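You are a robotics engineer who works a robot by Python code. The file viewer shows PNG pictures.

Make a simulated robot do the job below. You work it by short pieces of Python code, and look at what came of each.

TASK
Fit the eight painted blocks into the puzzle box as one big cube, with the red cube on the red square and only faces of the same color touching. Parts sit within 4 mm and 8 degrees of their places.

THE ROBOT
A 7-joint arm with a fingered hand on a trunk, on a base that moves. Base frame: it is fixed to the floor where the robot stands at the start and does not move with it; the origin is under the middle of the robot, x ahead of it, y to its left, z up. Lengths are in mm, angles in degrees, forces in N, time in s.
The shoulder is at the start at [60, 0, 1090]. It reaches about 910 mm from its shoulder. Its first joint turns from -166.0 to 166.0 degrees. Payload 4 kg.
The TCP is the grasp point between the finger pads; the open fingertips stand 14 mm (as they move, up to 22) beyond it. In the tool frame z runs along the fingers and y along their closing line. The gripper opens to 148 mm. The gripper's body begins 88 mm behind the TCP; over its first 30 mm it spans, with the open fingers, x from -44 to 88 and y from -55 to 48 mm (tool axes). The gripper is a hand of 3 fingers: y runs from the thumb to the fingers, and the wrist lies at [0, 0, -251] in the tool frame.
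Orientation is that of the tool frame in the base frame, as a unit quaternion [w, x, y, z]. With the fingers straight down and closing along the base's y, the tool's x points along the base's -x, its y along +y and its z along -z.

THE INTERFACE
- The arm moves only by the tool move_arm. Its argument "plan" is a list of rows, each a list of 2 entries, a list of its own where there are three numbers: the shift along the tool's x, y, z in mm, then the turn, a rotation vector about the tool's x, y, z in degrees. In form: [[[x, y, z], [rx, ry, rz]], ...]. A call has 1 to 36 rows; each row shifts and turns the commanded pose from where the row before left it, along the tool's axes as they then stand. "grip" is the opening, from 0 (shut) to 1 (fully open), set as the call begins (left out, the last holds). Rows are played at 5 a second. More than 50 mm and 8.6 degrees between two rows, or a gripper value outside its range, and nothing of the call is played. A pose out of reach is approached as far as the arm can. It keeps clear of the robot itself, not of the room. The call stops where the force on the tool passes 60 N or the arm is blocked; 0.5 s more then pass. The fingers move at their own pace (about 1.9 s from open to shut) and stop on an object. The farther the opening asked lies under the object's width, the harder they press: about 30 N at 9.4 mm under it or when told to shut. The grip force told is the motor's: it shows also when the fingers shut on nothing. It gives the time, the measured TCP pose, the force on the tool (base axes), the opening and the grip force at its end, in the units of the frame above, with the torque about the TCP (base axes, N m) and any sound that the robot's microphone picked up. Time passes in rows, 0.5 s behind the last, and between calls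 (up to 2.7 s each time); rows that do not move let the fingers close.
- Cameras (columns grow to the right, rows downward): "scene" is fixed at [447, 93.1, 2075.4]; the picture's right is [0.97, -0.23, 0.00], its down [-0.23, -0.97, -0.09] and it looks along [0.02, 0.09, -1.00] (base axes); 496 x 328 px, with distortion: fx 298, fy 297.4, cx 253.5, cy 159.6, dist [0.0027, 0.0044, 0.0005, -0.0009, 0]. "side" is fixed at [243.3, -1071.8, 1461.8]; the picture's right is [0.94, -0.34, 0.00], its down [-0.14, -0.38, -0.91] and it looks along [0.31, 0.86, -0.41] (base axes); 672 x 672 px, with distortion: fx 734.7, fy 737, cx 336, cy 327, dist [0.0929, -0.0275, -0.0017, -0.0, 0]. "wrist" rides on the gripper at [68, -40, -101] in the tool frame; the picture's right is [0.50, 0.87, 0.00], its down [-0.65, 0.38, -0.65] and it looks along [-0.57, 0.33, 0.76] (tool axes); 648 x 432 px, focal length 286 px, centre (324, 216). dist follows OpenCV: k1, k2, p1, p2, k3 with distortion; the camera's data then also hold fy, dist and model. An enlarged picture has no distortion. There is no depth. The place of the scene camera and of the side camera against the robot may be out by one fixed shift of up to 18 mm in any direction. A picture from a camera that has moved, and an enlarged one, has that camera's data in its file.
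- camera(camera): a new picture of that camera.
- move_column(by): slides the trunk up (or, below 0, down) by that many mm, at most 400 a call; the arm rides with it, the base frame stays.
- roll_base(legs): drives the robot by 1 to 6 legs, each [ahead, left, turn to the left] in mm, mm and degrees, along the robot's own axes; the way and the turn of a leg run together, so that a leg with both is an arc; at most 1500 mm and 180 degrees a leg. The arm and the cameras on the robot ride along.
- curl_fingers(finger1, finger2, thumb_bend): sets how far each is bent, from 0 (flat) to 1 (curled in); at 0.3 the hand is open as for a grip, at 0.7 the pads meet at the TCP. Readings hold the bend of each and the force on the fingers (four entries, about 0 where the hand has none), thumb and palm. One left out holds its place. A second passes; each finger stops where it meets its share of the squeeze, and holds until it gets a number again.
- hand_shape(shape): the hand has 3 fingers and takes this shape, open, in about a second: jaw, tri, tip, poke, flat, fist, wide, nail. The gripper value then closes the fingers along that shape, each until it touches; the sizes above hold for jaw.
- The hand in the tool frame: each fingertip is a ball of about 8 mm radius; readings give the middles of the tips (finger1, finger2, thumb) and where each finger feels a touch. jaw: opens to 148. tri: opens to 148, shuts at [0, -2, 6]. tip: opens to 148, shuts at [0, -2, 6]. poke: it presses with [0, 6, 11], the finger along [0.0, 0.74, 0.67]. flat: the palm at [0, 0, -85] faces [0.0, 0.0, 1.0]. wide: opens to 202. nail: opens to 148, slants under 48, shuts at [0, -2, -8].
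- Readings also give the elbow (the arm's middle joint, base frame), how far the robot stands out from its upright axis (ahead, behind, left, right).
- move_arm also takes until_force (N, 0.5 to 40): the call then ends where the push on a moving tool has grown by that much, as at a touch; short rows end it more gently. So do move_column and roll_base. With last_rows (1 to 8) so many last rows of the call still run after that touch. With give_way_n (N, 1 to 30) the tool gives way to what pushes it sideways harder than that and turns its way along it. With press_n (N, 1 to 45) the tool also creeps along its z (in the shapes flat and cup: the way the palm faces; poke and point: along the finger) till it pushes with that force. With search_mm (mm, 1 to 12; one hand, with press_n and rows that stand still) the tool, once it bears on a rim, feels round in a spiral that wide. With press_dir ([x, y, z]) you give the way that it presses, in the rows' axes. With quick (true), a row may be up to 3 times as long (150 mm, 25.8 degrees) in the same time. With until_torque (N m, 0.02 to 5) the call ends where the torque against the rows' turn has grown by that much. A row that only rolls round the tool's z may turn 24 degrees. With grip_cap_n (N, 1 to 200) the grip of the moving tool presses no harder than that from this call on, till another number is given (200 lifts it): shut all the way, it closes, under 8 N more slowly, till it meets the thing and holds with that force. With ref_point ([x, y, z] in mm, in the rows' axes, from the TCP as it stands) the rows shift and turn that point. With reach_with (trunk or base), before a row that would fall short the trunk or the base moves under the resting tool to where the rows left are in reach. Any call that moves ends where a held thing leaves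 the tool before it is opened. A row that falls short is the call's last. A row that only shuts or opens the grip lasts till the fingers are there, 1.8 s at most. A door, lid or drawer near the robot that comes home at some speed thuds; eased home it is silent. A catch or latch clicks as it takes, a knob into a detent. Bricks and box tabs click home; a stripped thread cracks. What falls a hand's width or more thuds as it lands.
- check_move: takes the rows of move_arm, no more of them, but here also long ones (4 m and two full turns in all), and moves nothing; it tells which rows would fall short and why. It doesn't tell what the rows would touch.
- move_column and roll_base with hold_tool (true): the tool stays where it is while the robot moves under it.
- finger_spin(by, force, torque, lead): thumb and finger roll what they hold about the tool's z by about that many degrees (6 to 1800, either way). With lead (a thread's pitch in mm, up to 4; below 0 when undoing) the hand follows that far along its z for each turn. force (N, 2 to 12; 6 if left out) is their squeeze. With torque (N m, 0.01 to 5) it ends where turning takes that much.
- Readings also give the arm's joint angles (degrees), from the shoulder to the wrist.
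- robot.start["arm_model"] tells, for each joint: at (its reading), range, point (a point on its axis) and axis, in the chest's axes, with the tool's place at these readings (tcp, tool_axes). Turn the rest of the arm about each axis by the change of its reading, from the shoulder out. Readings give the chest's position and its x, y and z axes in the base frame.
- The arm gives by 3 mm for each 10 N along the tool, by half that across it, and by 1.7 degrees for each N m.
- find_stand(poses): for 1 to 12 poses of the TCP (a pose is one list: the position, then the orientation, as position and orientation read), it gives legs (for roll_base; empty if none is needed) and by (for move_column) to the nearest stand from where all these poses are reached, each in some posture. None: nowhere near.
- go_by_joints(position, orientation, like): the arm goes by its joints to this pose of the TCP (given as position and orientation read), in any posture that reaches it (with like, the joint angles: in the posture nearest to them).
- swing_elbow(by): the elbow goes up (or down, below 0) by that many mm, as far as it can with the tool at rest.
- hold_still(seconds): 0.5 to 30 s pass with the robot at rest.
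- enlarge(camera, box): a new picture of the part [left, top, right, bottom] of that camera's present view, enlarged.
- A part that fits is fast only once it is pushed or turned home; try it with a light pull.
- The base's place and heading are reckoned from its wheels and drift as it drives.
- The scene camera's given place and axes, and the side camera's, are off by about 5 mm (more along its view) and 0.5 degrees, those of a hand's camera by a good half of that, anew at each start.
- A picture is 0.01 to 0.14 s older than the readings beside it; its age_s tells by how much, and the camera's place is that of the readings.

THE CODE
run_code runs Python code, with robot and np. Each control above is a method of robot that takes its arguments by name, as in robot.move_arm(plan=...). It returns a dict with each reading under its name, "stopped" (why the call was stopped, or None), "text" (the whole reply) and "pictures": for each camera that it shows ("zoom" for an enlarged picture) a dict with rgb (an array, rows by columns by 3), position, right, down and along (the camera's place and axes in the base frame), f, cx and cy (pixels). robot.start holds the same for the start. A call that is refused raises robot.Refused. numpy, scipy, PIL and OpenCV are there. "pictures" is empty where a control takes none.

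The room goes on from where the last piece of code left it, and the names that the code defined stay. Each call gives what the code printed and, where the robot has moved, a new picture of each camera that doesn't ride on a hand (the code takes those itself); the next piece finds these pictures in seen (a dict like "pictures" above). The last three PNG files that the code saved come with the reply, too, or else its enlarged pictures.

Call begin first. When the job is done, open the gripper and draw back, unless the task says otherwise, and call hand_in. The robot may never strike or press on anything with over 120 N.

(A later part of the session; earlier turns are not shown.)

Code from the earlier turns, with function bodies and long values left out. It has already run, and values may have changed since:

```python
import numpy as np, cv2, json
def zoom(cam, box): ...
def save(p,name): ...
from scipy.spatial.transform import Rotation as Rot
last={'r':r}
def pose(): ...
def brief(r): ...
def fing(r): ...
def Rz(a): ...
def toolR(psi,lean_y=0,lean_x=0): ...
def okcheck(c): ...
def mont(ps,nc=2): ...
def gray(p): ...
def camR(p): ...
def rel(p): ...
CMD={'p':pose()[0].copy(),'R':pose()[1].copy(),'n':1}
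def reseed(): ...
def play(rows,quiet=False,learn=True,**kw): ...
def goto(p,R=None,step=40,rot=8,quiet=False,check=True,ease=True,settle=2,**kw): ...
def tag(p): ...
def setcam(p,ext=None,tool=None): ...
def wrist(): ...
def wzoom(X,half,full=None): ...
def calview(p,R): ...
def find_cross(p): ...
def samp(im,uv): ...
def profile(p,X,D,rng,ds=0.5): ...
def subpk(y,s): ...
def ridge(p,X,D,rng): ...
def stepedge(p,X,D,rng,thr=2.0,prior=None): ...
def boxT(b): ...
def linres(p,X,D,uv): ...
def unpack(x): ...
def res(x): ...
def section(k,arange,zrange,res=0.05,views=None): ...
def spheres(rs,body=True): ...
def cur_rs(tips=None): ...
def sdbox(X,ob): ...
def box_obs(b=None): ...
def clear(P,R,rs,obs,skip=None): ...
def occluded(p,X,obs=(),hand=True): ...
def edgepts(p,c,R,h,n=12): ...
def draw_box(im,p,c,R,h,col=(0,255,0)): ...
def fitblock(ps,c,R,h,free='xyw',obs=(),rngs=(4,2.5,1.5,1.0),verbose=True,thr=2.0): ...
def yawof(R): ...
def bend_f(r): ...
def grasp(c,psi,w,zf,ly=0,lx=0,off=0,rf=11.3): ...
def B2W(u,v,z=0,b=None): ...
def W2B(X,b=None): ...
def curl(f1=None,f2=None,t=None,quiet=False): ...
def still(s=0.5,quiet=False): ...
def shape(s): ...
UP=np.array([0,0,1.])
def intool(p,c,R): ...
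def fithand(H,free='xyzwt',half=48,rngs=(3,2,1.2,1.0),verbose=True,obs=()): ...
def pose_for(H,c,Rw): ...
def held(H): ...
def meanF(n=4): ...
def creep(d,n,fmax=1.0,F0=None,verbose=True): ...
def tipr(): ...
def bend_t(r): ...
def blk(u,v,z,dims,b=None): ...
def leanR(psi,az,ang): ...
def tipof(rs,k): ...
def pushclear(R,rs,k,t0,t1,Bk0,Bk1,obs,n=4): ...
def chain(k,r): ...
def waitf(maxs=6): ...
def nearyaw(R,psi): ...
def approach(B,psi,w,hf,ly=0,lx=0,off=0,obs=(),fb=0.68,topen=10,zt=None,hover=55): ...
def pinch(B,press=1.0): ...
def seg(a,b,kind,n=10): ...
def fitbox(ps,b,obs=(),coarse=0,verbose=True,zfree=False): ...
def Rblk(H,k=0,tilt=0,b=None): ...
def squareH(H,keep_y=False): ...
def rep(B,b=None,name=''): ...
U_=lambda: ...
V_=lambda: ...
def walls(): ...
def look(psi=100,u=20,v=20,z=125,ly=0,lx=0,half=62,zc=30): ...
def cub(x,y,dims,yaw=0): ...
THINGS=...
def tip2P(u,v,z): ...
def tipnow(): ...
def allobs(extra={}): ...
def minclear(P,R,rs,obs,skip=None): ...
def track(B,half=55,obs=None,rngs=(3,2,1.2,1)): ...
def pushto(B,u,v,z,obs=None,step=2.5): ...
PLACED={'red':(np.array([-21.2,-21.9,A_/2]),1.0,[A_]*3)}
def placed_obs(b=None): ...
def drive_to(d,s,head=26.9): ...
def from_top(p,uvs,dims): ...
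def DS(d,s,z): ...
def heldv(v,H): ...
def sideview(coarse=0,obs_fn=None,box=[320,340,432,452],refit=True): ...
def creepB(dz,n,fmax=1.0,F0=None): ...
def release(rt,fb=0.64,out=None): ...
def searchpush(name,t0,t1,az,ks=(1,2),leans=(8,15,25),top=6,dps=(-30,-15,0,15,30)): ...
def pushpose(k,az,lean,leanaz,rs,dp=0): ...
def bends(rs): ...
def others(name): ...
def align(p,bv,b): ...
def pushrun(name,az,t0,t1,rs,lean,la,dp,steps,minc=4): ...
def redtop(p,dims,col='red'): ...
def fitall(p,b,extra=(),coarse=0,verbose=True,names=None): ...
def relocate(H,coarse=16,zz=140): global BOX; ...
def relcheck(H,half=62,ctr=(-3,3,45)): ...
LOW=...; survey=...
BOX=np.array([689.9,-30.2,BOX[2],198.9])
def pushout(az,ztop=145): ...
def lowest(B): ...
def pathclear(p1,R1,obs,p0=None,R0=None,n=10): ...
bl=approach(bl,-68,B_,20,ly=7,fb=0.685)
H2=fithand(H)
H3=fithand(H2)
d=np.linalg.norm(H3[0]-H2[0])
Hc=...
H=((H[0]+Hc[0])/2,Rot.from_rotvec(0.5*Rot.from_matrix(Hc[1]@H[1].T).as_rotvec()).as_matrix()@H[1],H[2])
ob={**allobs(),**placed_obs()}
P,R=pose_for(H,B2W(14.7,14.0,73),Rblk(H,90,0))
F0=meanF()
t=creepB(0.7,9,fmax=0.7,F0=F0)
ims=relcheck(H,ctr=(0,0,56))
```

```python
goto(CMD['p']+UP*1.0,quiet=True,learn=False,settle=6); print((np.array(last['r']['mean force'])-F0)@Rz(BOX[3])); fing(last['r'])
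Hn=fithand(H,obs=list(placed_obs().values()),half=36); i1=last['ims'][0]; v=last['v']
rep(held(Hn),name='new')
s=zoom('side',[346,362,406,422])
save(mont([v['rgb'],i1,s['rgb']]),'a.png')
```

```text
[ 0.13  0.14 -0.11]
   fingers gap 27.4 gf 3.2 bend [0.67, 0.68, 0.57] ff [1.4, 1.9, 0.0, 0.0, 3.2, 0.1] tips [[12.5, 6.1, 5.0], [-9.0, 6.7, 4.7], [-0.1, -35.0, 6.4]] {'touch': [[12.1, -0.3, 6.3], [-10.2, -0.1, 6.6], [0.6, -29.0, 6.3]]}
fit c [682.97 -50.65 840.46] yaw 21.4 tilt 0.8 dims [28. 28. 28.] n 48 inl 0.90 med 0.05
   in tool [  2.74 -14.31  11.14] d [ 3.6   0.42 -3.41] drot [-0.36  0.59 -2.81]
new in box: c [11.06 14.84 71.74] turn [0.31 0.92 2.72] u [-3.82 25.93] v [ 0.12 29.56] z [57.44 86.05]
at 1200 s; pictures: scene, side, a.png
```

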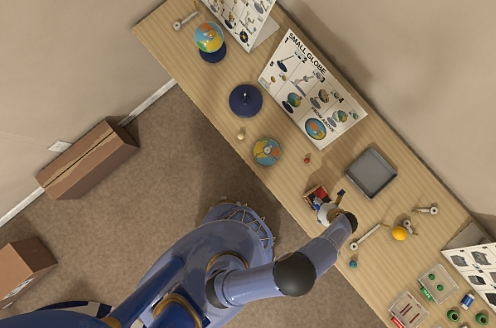

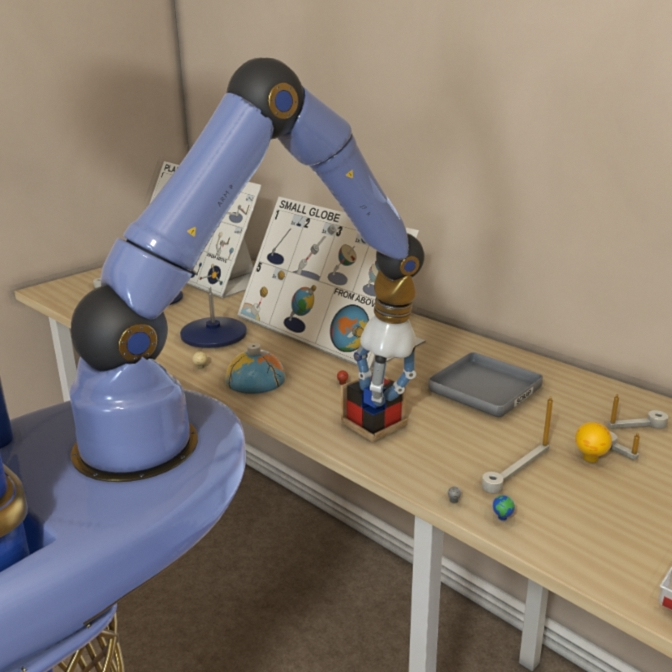

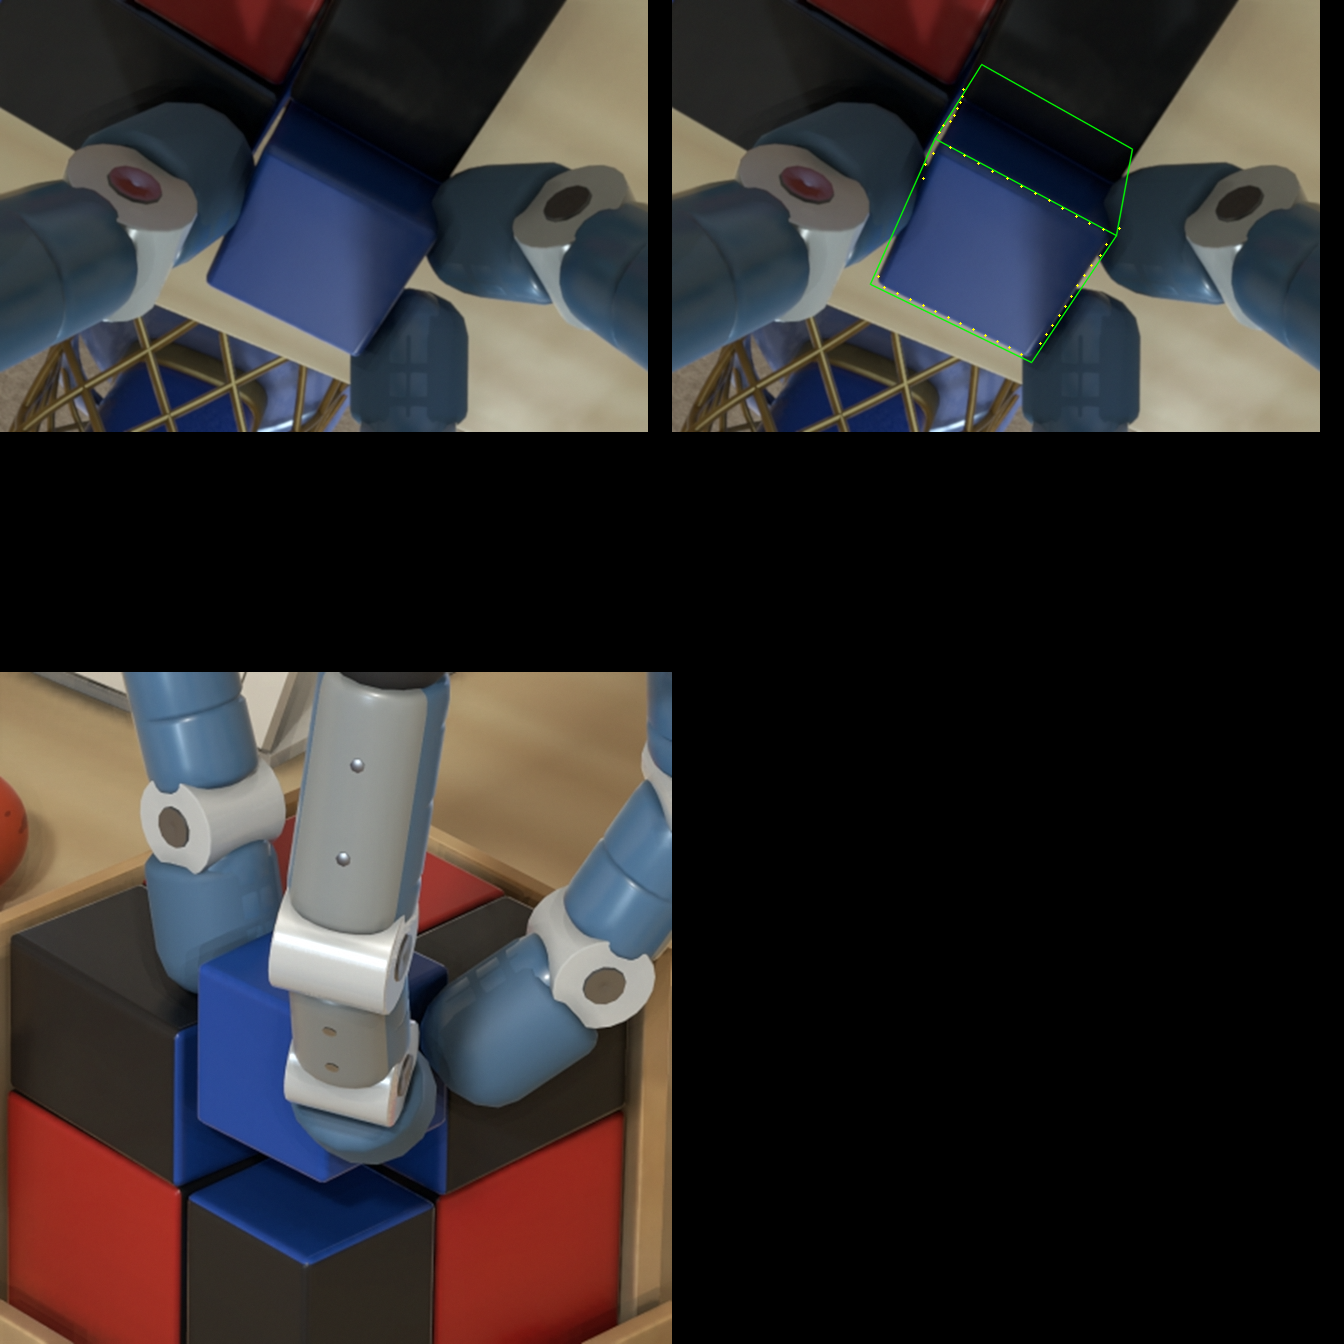

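```python
Ha=fithand(H,free='xyw',obs=list(placed_obs().values()),half=40,rngs=(2,1.2,0.8)); i1=last['ims'][0]; v=last['v']
rep(held(Ha),name='xyw')
ims=relcheck(Ha,ctr=(0,0,56))
save(mont([i1]+ims),'a.png')
```

```text
fit c [680.88 -51.34 837.19] yaw 21.6 tilt 0.2 dims [28. 28. 28.] n 38 inl 0.66 med 0.36
   in tool [  0.59 -13.94  14.43] d [ 1.46  0.78 -0.12] drot [-0.05 -0.35 -2.83]
xyw in box: c [13.25 14.82 68.46] turn [ 0.01 -0.02  2.86] u [-1.44 27.93] v [ 0.14 29.51] z [54.46 82.47]
box [688.68 -32.62 768.25 198.56] n 63 inl 0.86 med 0.16
cmd  in box: c [13.25 14.82 68.46] turn [ 0.01 -0.02  2.86] u [-1.44 27.93] v [ 0.14 29.51] z [54.46 82.47]
wrist H in box: c [13.35 15.26 68.93] turn [ 0.02 -0.17  3.  ] u [-1.41 28.11] v [ 0.54 29.98] z [54.89 82.98]
side in box: c [12.2  13.68 68.46] turn [ 0.01 -0.02  4.08] u [-2.77 27.16] v [-1.28 28.65] z [54.46 82.47]
at 1200 s; pictures: a.png
```

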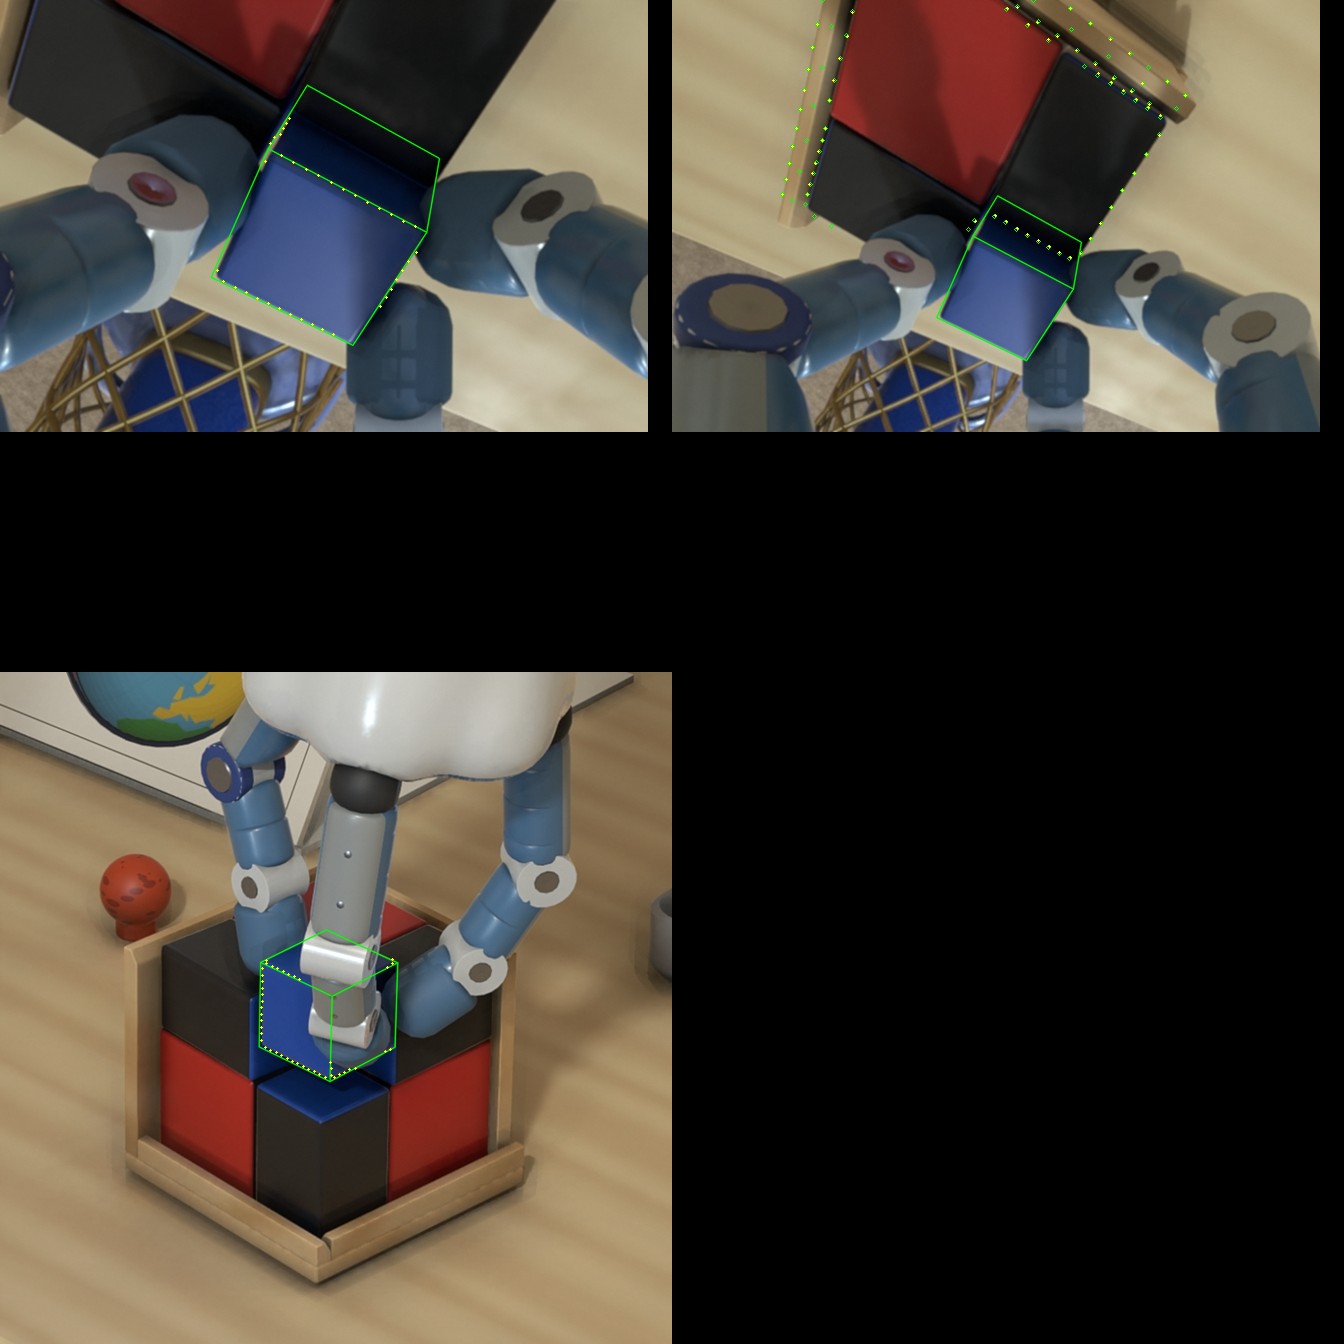

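```python
H=Ha
P,R=pose_for(H,B2W(13.9,14.2,68.4),Rz(0.5)@Rblk(H,90,0)); goto(P,R,step=0.6,rot=1,quiet=True,learn=False,settle=6)
dF=(np.array(last['r']['mean force'])-F0)@Rz(BOX[3]); print(dF); fing(last['r'])
Hb=fithand(H,free='xyw',obs=list(placed_obs().values()),half=40,rngs=(2,1.2,0.8)); i1=last['ims'][0]; rep(held(Hb),name='xyw')
s0=zoom('side',[346,362,406,422])
c=W2B(held(Hb)[0])
if np.linalg.norm(dF)<0.8 and abs(c[0]-14)<1.2 and abs(c[1]-14)<1.2:
    r=curl(0.65,0.65,bend_t(41)); print(r['text'][-300:])
    still(1)
s1=zoom('side',[346,362,406,422]); v=wzoom(B2W(10,10,60),45)
save(mont([i1,v['rgb'],s0['rgb'],s1['rgb']]),'a.png')
```

```text
[-0.11  0.1   0.71]
   fingers gap 27.3 gf 3.1 bend [0.67, 0.68, 0.57] ff [1.4, 1.9, 0.1, 0.0, 4.1, 0.1] tips [[12.5, 6.1, 5.0], [-9.0, 6.7, 4.7], [-0.1, -35.0, 6.4]] {'touch': [[12.5, -1.1, 6.2], [-9.1, 0.4, 5.4], [0.5, -29.8, 8.2]]}
fit c [680.05 -50.4  837.32] yaw 20.0 tilt 0.2 dims [28. 28. 28.] n 41 inl 0.51 med 0.37
   in tool [  0.97 -14.44  14.48] d [ 0.38 -0.5   0.06] drot [-0.01 -0.06 -0.48]
xyw in box: c [13.51 13.71 68.4 ] turn [ 0.   -0.    0.98] u [-0.73 27.75] v [-0.53 27.95] z [54.4 82.4]
   fingers gap 37.8 gf 0.0 bend [0.65, 0.65, 0.52] ff [0.0, 0.1, 0.0, 0.0, 0.0, 0.0] tips [[16.0, 9.0, 5.9], [-15.4, 9.4, 5.6], [0.1, -42.2, 6.9]] {}
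, 37.2, 71.1]
elbow: [486.5, -127.2, 1345.1]
trunk travel left (down, up): [-526.0, 64.0]
robot x, y, heading: [218.4, -219.3, 25.5]
stands out: [586.0, 328.0, 342.0, 322.0]
chest position: [216.5, -215.8, 1091.1]
chest axes: [[0.9022, 0.4312, -0.0001], [-0.4312, 0.9022, 0.0], [0.0001, 0.0001, 1.0]]
t 1204.0 pos [683.9, -65.9, 850.7] psi -72.9 tilt 7.1 F [-0.14, -0.02, -0.14] stop None j [8.4, 35.5, -5.7, 110.3, 17.2, 37.2, 71.1]
   fingers gap 37.7 gf 0.0 bend [0.65, 0.65, 0.52] ff [0.1, 0.0, 0.0, 0.1, 0.0, 0.0] tips [[15.7, 9.0, 6.6], [-15.4, 9.4, 5.6], [0.1, -42.2, 6.9]] {}
at 1204 s; pictures: scene, side, a.png
```

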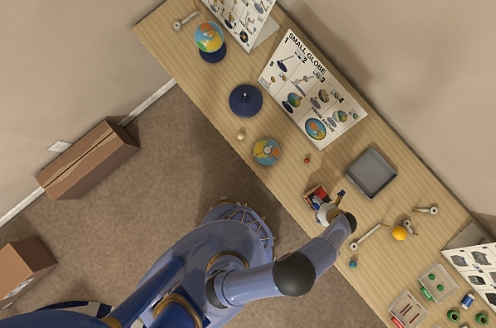

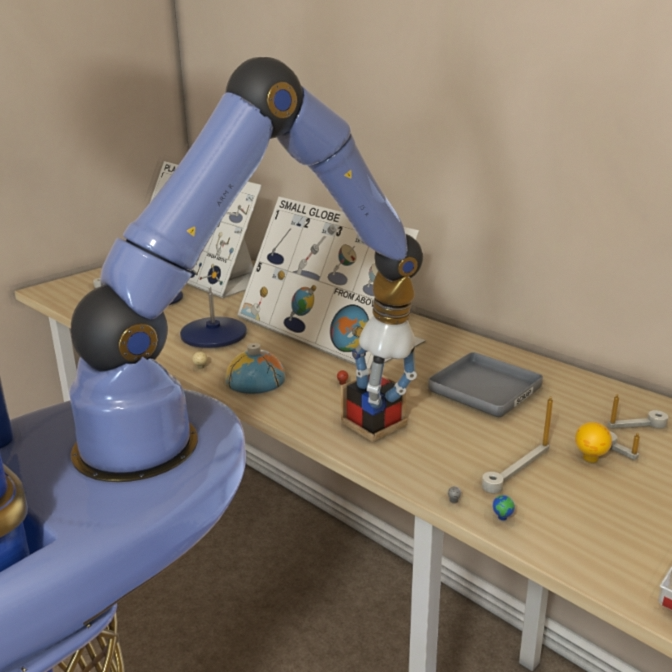

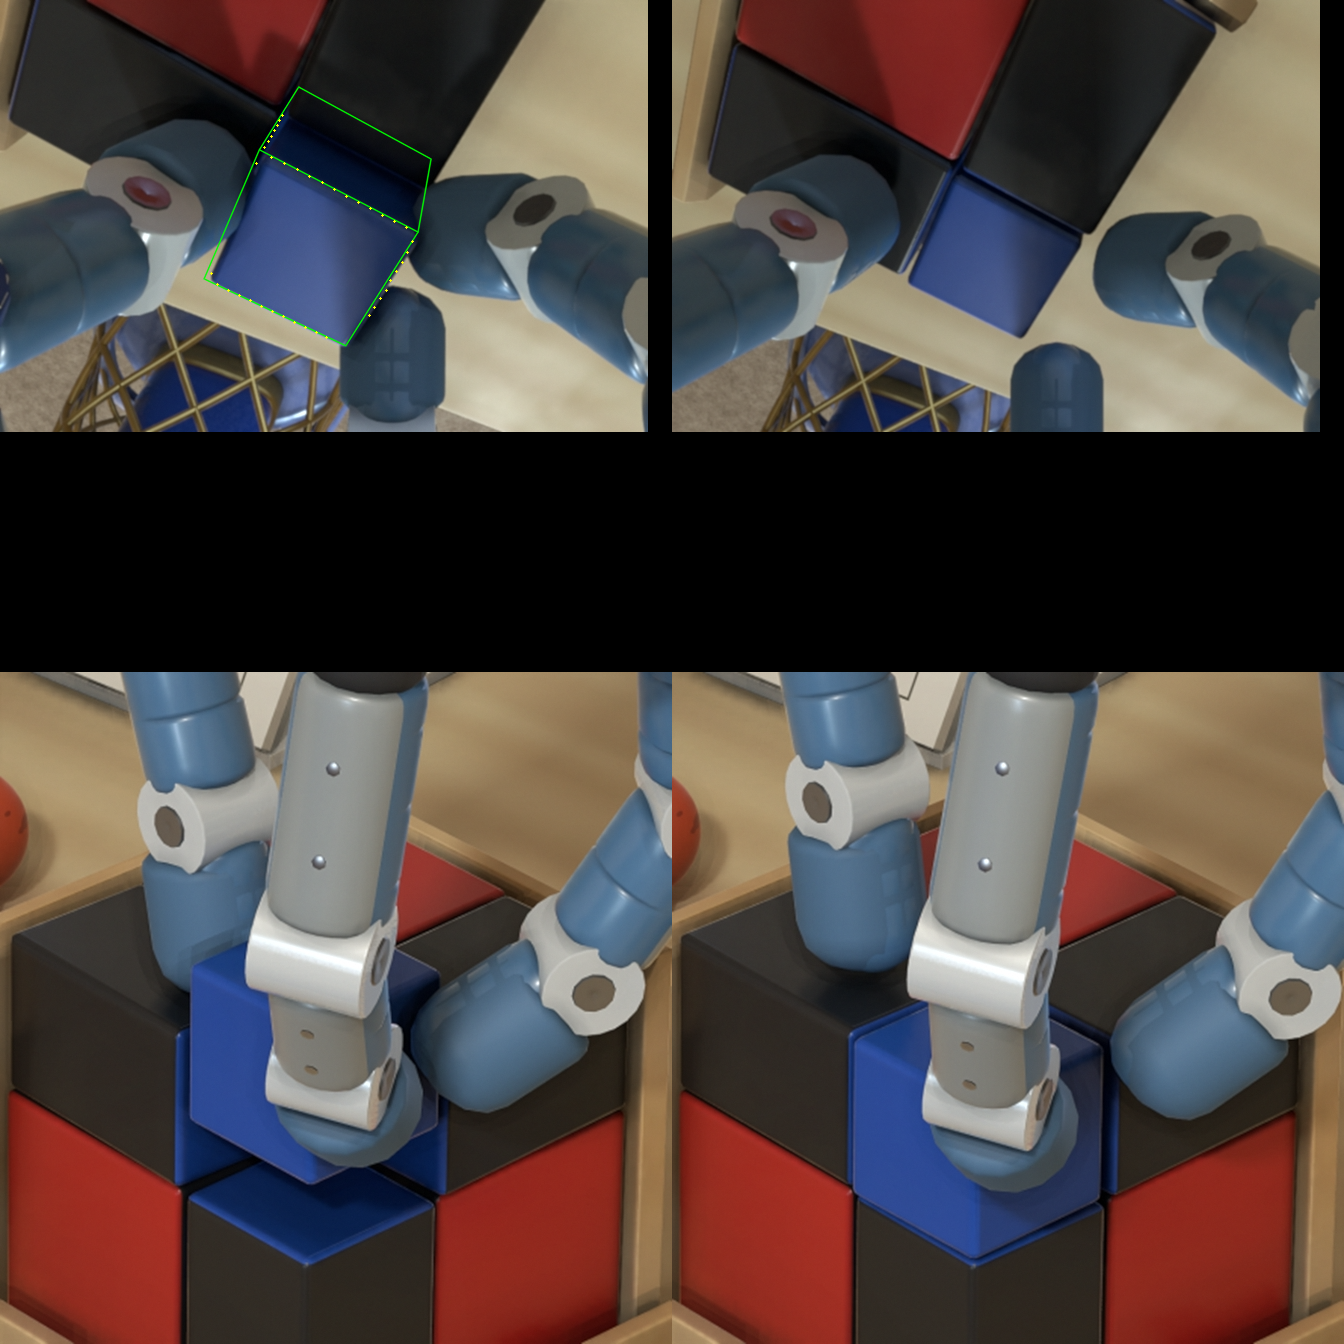

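```python
p=CMD['p'].copy()
goto(p+UP*10,step=3,quiet=True,learn=False); goto(p+UP*65,step=15)
shape('jaw')
PLACED['blue']=(np.array([14,13.8,56.]),0,[28,28,28])
ims=survey((30,100),names=['flat','barV','barU','blue'],ref=LOW)
goto(CMD['p']+UP*70,quiet=True)
ims+=[zoom('side',[330,358,420,448])['rgb']]
save(mont(ims),'a.png')
```

```text
t 1207.2 pos [685.4, -65.5, 913.8] psi -72.9 tilt 7.1 F [-0.18, -0.24, -0.17] stop None j [6.5, 27.8, -7.8, 109.0, 14.8, 46.1, 74.1]
   dev [ 1.01  0.33 -0.46] [-0.02  0.12 -0.03]
box [688.8  -33.46 768.25 198.62] n 94 inl 0.79 med 0.29
box [688.78 -33.16 768.25 198.43] n 136 inl 0.78 med 0.26
flat in box: c [-22.07 -22.13  56.  ] turn [0.   0.   0.48] u [-43.24  -0.89] v [-43.3   -0.96] z [42. 70.]
barV in box: c [-21.4   13.54  56.  ] turn [0.   0.   2.11] u [-42.9   0.1] v [-1.22 28.31] z [42. 70.]
barU in box: c [ 14.35 -21.74  56.  ] turn [ 0.    0.   -0.34] u [ 0.22 28.47] v [-42.83  -0.66] z [42. 70.]
blue in box: c [14.82 13.63 56.  ] turn [0.   0.   0.53] u [ 0.69 28.95] v [-0.5  27.76] z [42. 70.]
at 1218 s; pictures: scene, side, a.png
```

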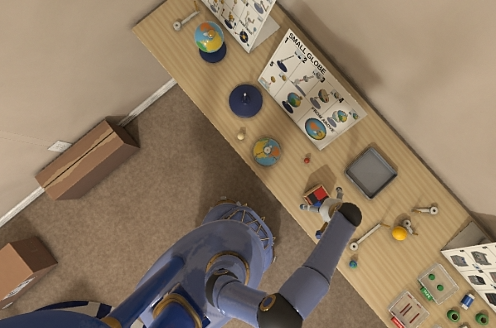

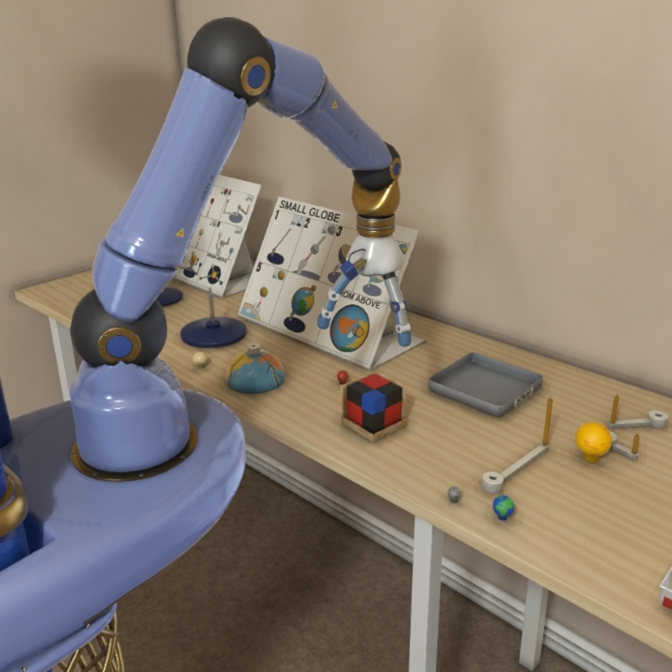

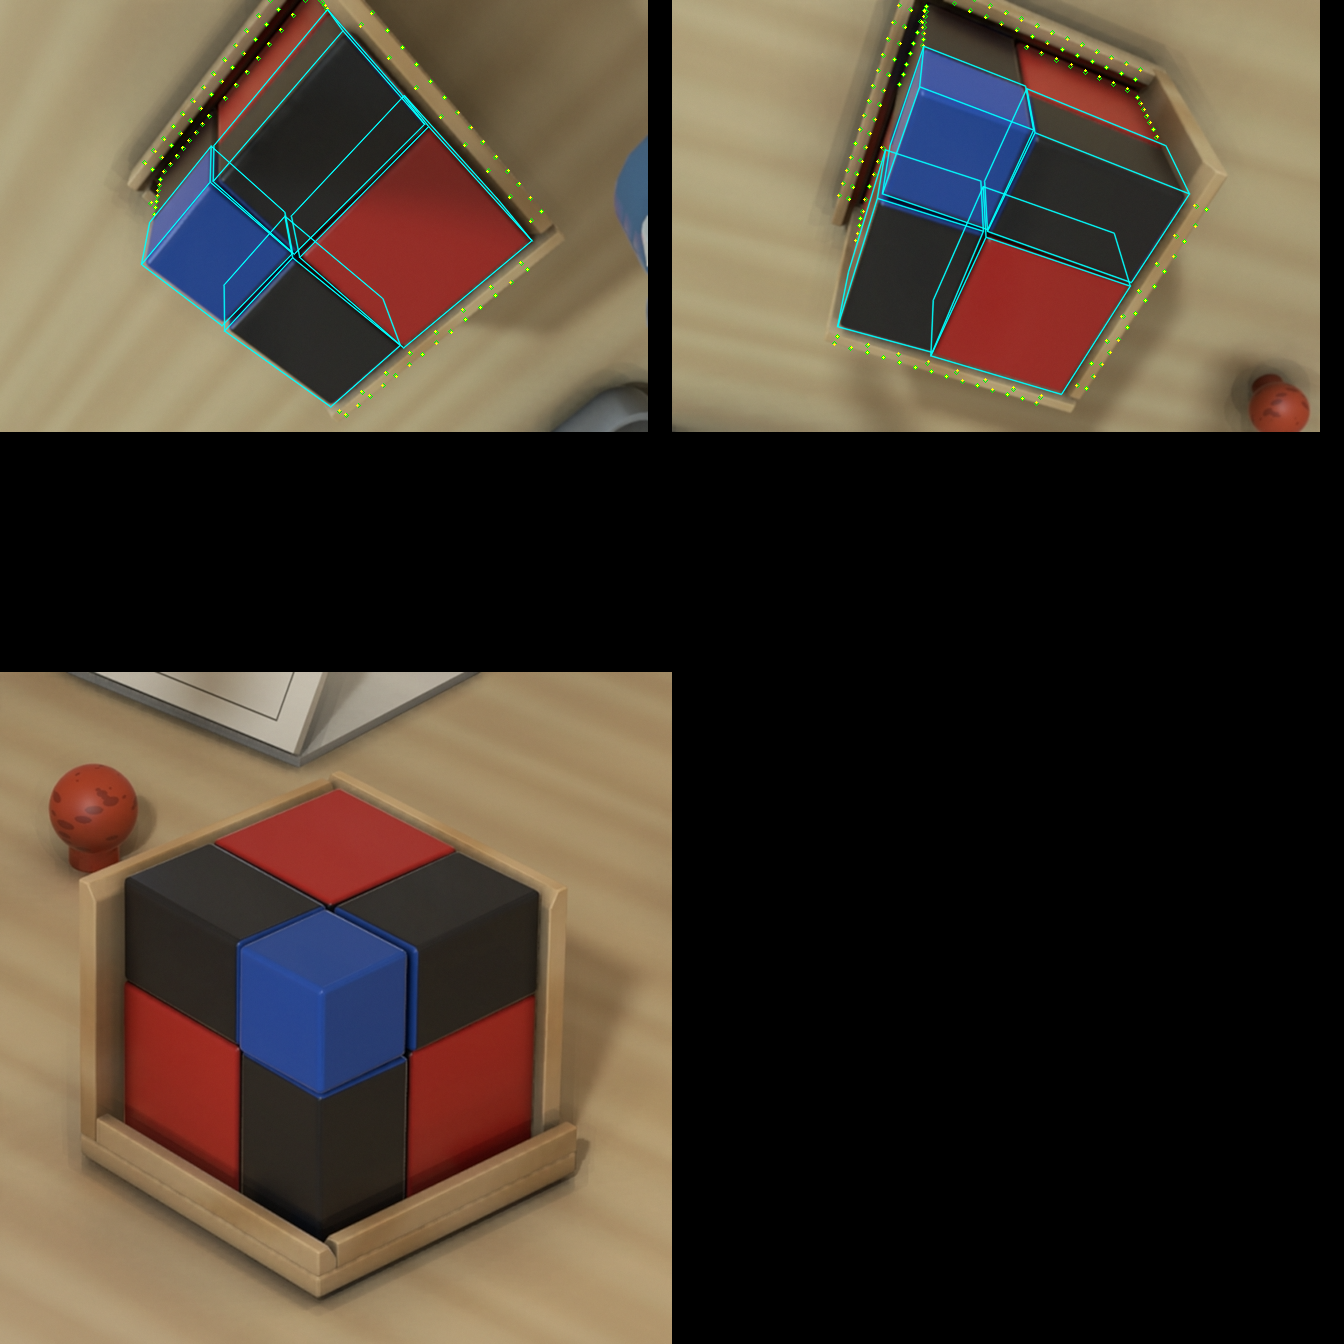

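```python
R=toolR(-71); cam=np.array([68,-40,-101.])
P=B2W(-7,-7,270)-R@cam
goto(np.array([CMD['p'][0],CMD['p'][1],960]),R,quiet=True); goto(P,R,quiet=True); still(0.5,True)
v=wzoom(B2W(-7,-7,70),55); raw=v['rgb'].copy()
b=fitall(v,BOX,coarse=2,names=LOW); im=raw.copy()
for n in ['flat','barV','barU','blue']:
    c0=PLACED[n]; B0=(B2W(*c0[0])+np.r_[b[:2]-BOX[:2],0],Rz(b[3]+c0[1]),np.array(c0[2])/2)
    B=fitblock([v],*B0,'xyw',rngs=(2,1.2,0.8),verbose=False,obs=others(n)); rep(B,b,name=n); draw_box(im,v,*B,col=(0,255,255))
goto(np.array([P[0],P[1],1030]),quiet=True)
goto(DS(470,-300,1040),toolR(-30))
still(2,True)
sc=robot.camera(camera='scene')['pictures']['scene']['rgb']; sd=robot.camera(camera='side')['pictures']['side']['rgb']
st=robot.start['pictures']
save(mont([raw,im]),'a.png'); save(mont([st['side']['rgb'],sd]),'b.png')
up=lambda a: cv2.resize(a,None,fx=2,fy=2,interpolation=cv2.INTER_CUBIC)
save(mont([up(st['scene']['rgb']),up(sc)],1),'c.png')
```

```text
numpy/_core/fromnumeric.py:3860: RuntimeWarning: Mean of empty slice.
  return _methods._mean(a, axis=axis, dtype=dtype,
numpy/_core/_methods.py:144: RuntimeWarning: invalid value encountered in scalar divide
  ret = ret.dtype.type(ret / rcount)
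box [686.79 -35.31 768.25 197.73] n 0 inl nan med nan
flat in box: c [-21.75 -22.44  56.  ] turn [0.   0.   0.48] u [-42.93  -0.58] v [-43.61  -1.26] z [42. 70.]
barV in box: c [-21.93  11.79  56.  ] turn [0.   0.   2.45] u [-43.51  -0.35] v [-3.1  26.67] z [42. 70.]
barU in box: c [ 14.73 -21.16  56.  ] turn [0.   0.   1.86] u [ 0.05 29.4 ] v [-42.61   0.28] z [42. 70.]
blue in box: c [11.9  12.57 56.  ] turn [0.   0.   1.43] u [-2.44 26.24] v [-1.78 26.91] z [42. 70.]
t 1229.6 pos [554.4, -55.2, 1038.9] psi -29.7 tilt 0.3 F [-0.01, -0.01, 0.02] stop None j [2.8, -3.0, 2.4, 124.7, 0.4, 58.3, 54.7]
   dev [-0.44 -0.04 -1.1 ] [0.26 0.02 0.26]
at 1232 s; pictures: scene, side, a.png, b.png, c.png
```

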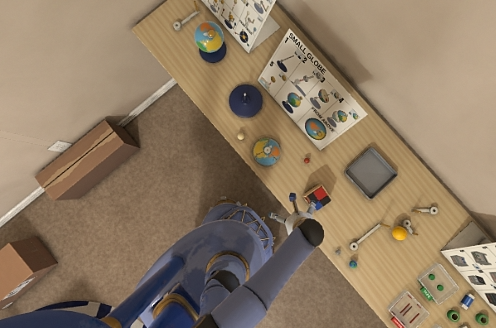

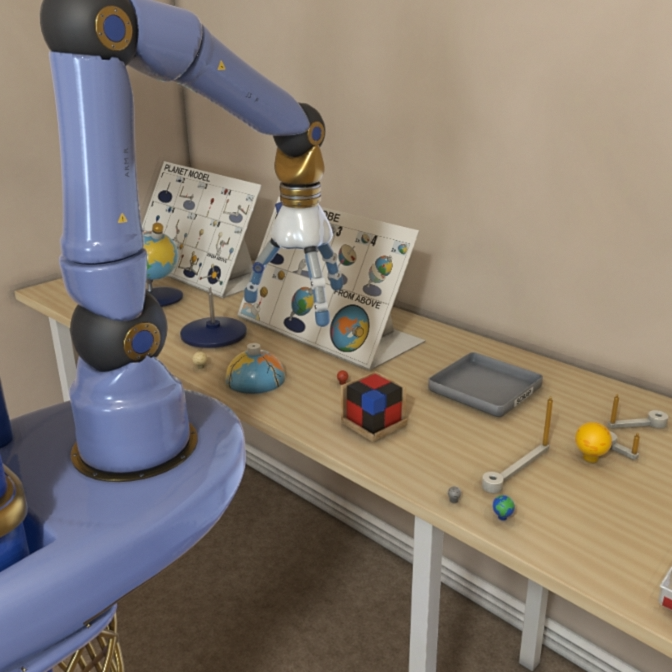

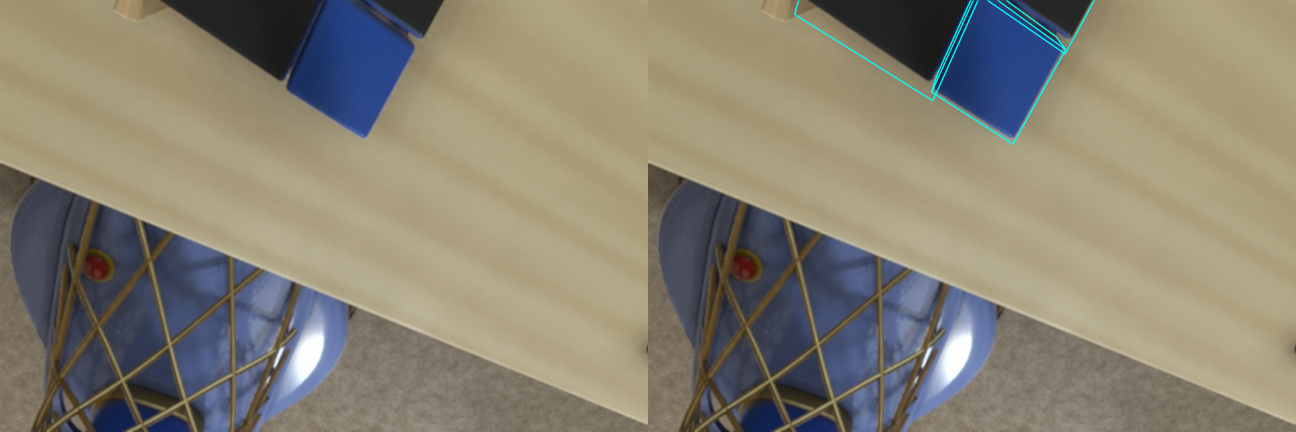

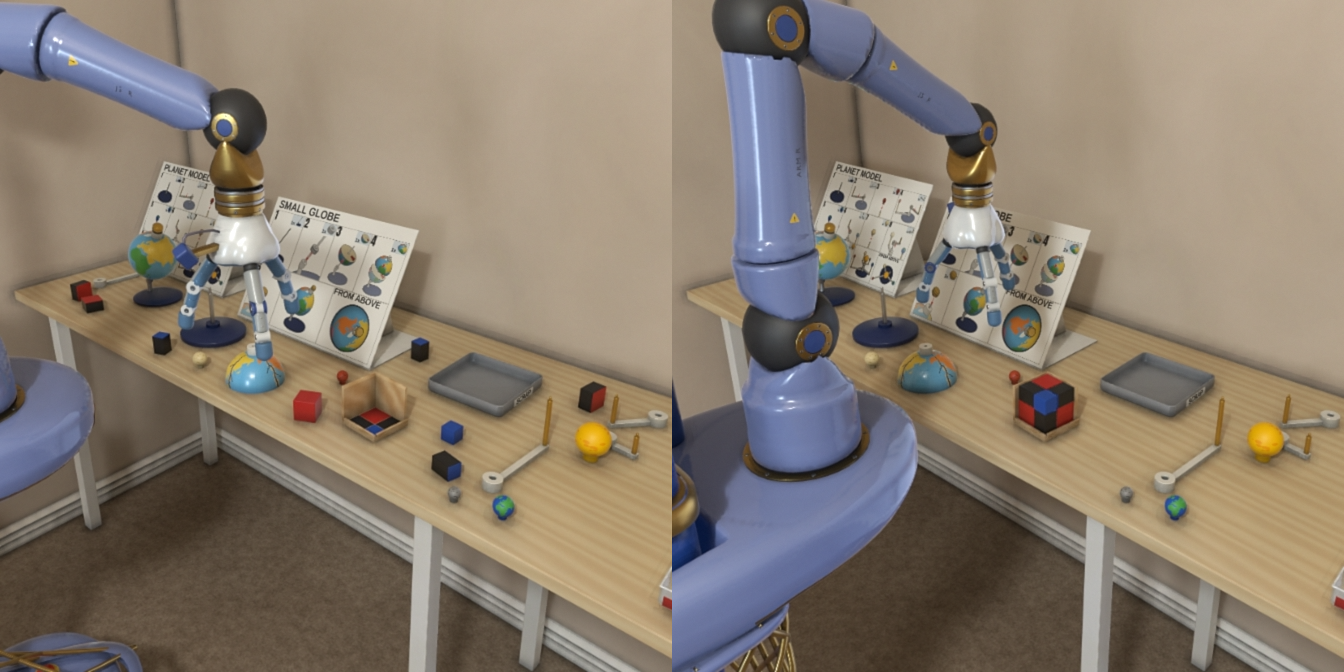

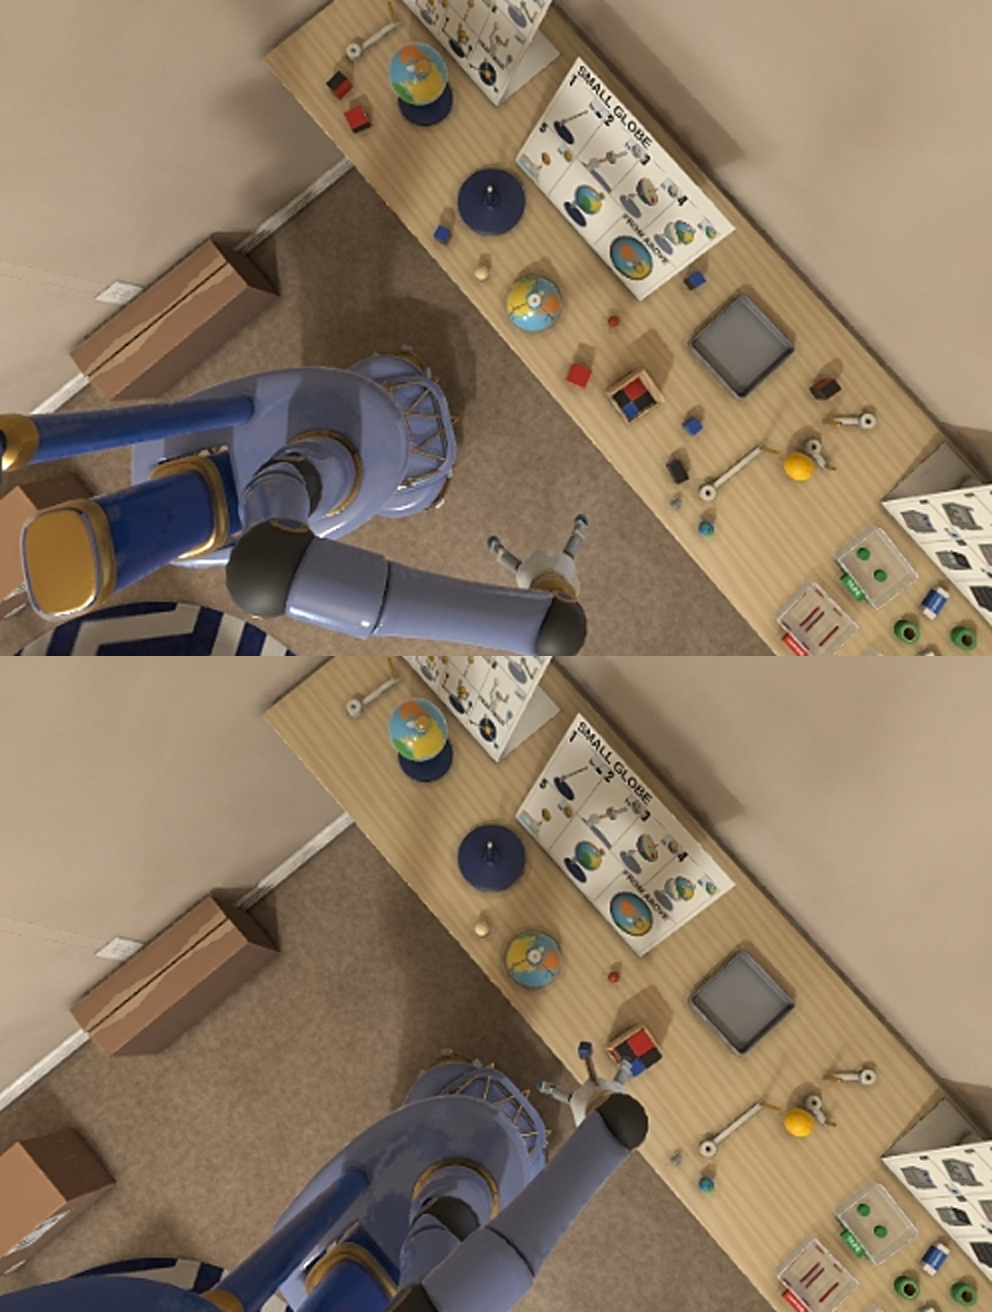

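```python
R0=toolR(-50); ax=np.cross(R0@np.array([-0.57,0.33,0.76]),[0,0,-1]); ax/=np.linalg.norm(ax)
R=Rot.from_rotvec(ax*np.radians(24)).as_matrix()@R0
P=B2W(-7,-7,290)-R@cam
ob={**allobs(),**placed_obs()}; print(P,minclear(P,R,[82,82,82],ob)[:2],pathclear(P,R,ob))
goto(P,R); still(0.5,True)
v=wzoom(B2W(-7,-7,70),55); raw=v['rgb'].copy()
b=fitall(v,BOX,coarse=3); im=raw.copy()
v2=align(v,b,BOX)
for n in ['flat','barV','barU','blue']:
    B=fitblock([v2],*placed_obs()[n],'xyw',rngs=(2,1.2,0.8),verbose=False,obs=walls()+others(n)); rep(B,name=n); draw_box(im,v2,*B,col=(0,255,255))
save(mont([raw,im]),'a.png')
```

```text
[683.15 -53.77 933.9 ] [(68.7, 'blue', 13), (83.3, 'barV', 13)] (68.6, 'blue', 13)
t 1233.7 pos [682.7, -54.2, 934.8] psi -47.8 tilt 24.0 F [0.12, -0.03, -0.41] stop None j [19.8, 20.2, 0.3, 121.4, 40.2, 34.3, 23.3]
   dev [-0.45 -0.43  0.9 ] [ 0.05  0.08 -0.03]
box [688.43 -32.95 768.25 199.12] n 94 inl 0.86 med 0.18
flat in box: c [-22.03 -22.29  56.  ] turn [0.   0.   0.07] u [-43.06  -1.01] v [-43.32  -1.27] z [42. 70.]
barV in box: c [-22.37  13.03  56.  ] turn [0.   0.   0.94] u [-43.6   -1.15] v [-1.31 27.37] z [42. 70.]
barU in box: c [ 13.36 -20.75  56.  ] turn [ 0.    0.   -1.18] u [-1.07 27.79] v [-42.03   0.53] z [42. 70.]
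blue in box: c [14.59 13.34 56.  ] turn [0.   0.   0.41] u [ 0.5  28.69] v [-0.76 27.44] z [42. 70.]
at 1234 s; pictures: scene, side, a.png
```

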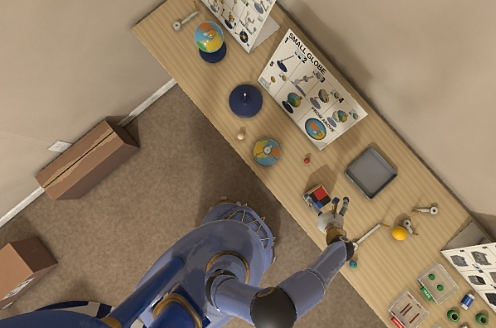

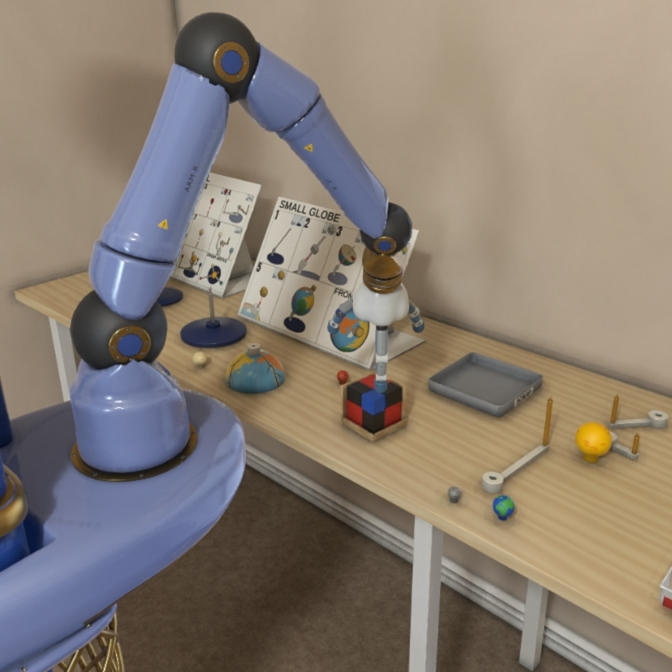

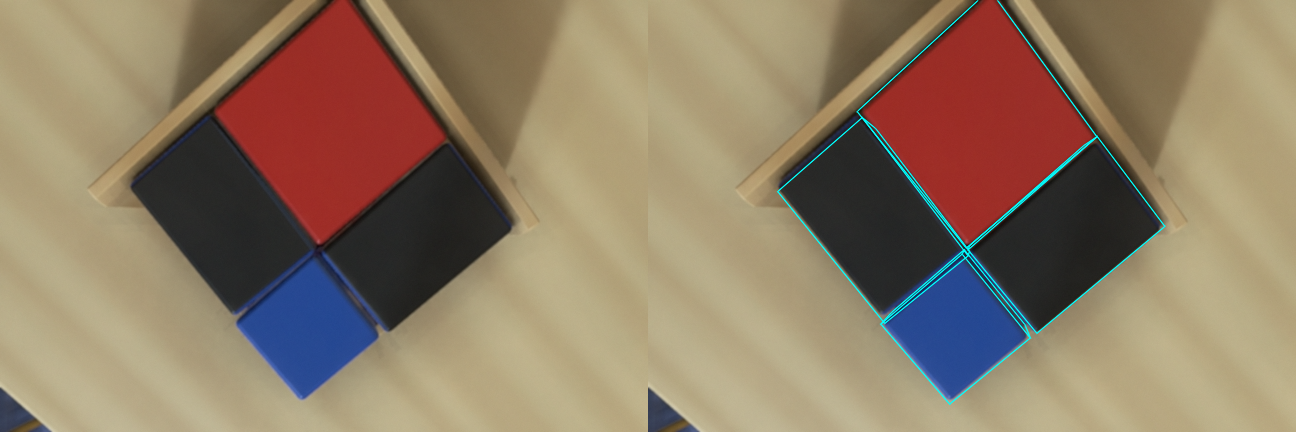

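```python
goto(CMD['p']+UP*70,quiet=True)
goto(DS(470,-380,1050),toolR(-30))
still(3); 
save(zoom('side',[330,358,420,448]),'a.png')
```

```text
t 1237.0 pos [592.2, -127.1, 1050.2] psi -30.2 tilt 0.1 F [-0.07, 0.02, 0.26] stop None j [11.5, -1.7, -3.2, 121.2, 0.1, 60.5, 41.0]
   dev [ 1.2  -0.58  0.2 ] [ 0.1   0.06 -0.16]
t 1240.0 pos [592.3, -126.9, 1050.1] psi -30.2 tilt 0.2 F [0.08, 0.03, -0.14] stop None j [11.4, -1.6, -3.2, 121.1, 0.1, 60.6, 41.0]
   jaw gap 147.1 gf 0.2 bend [0.3, 0.3, 0.31] ff [0.0, 0.1, 0.0, 0.0, 0.0, 0.1] tips [[70.7, 41.4, 6.8], [-71.0, 40.7, 6.5], [0.4, -81.6, 6.1]] {}
at 1240 s; pictures: scene, side, a.png
```

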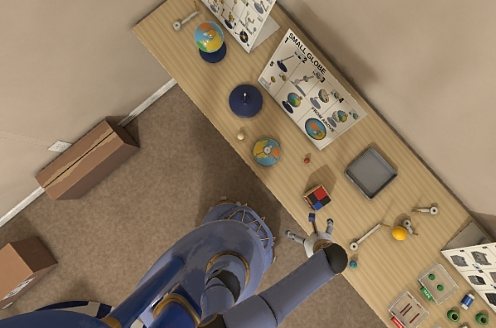

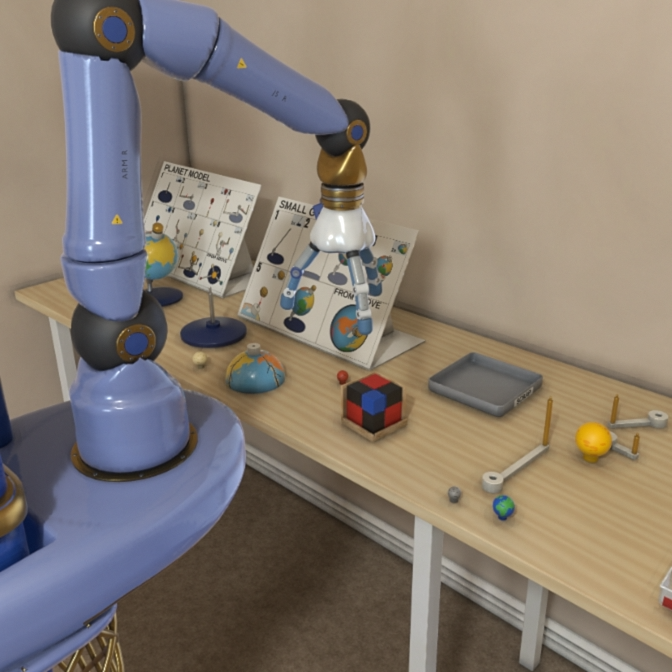

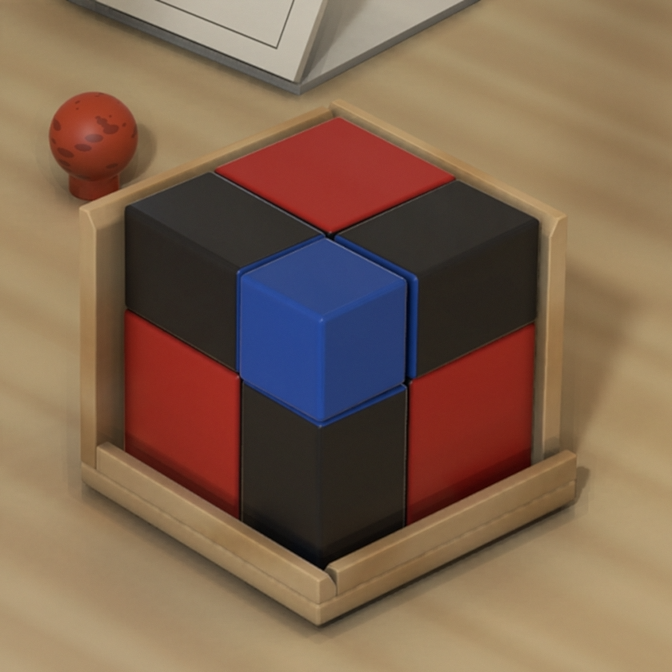

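Request:
hand_in()

```text
Handed in.
```

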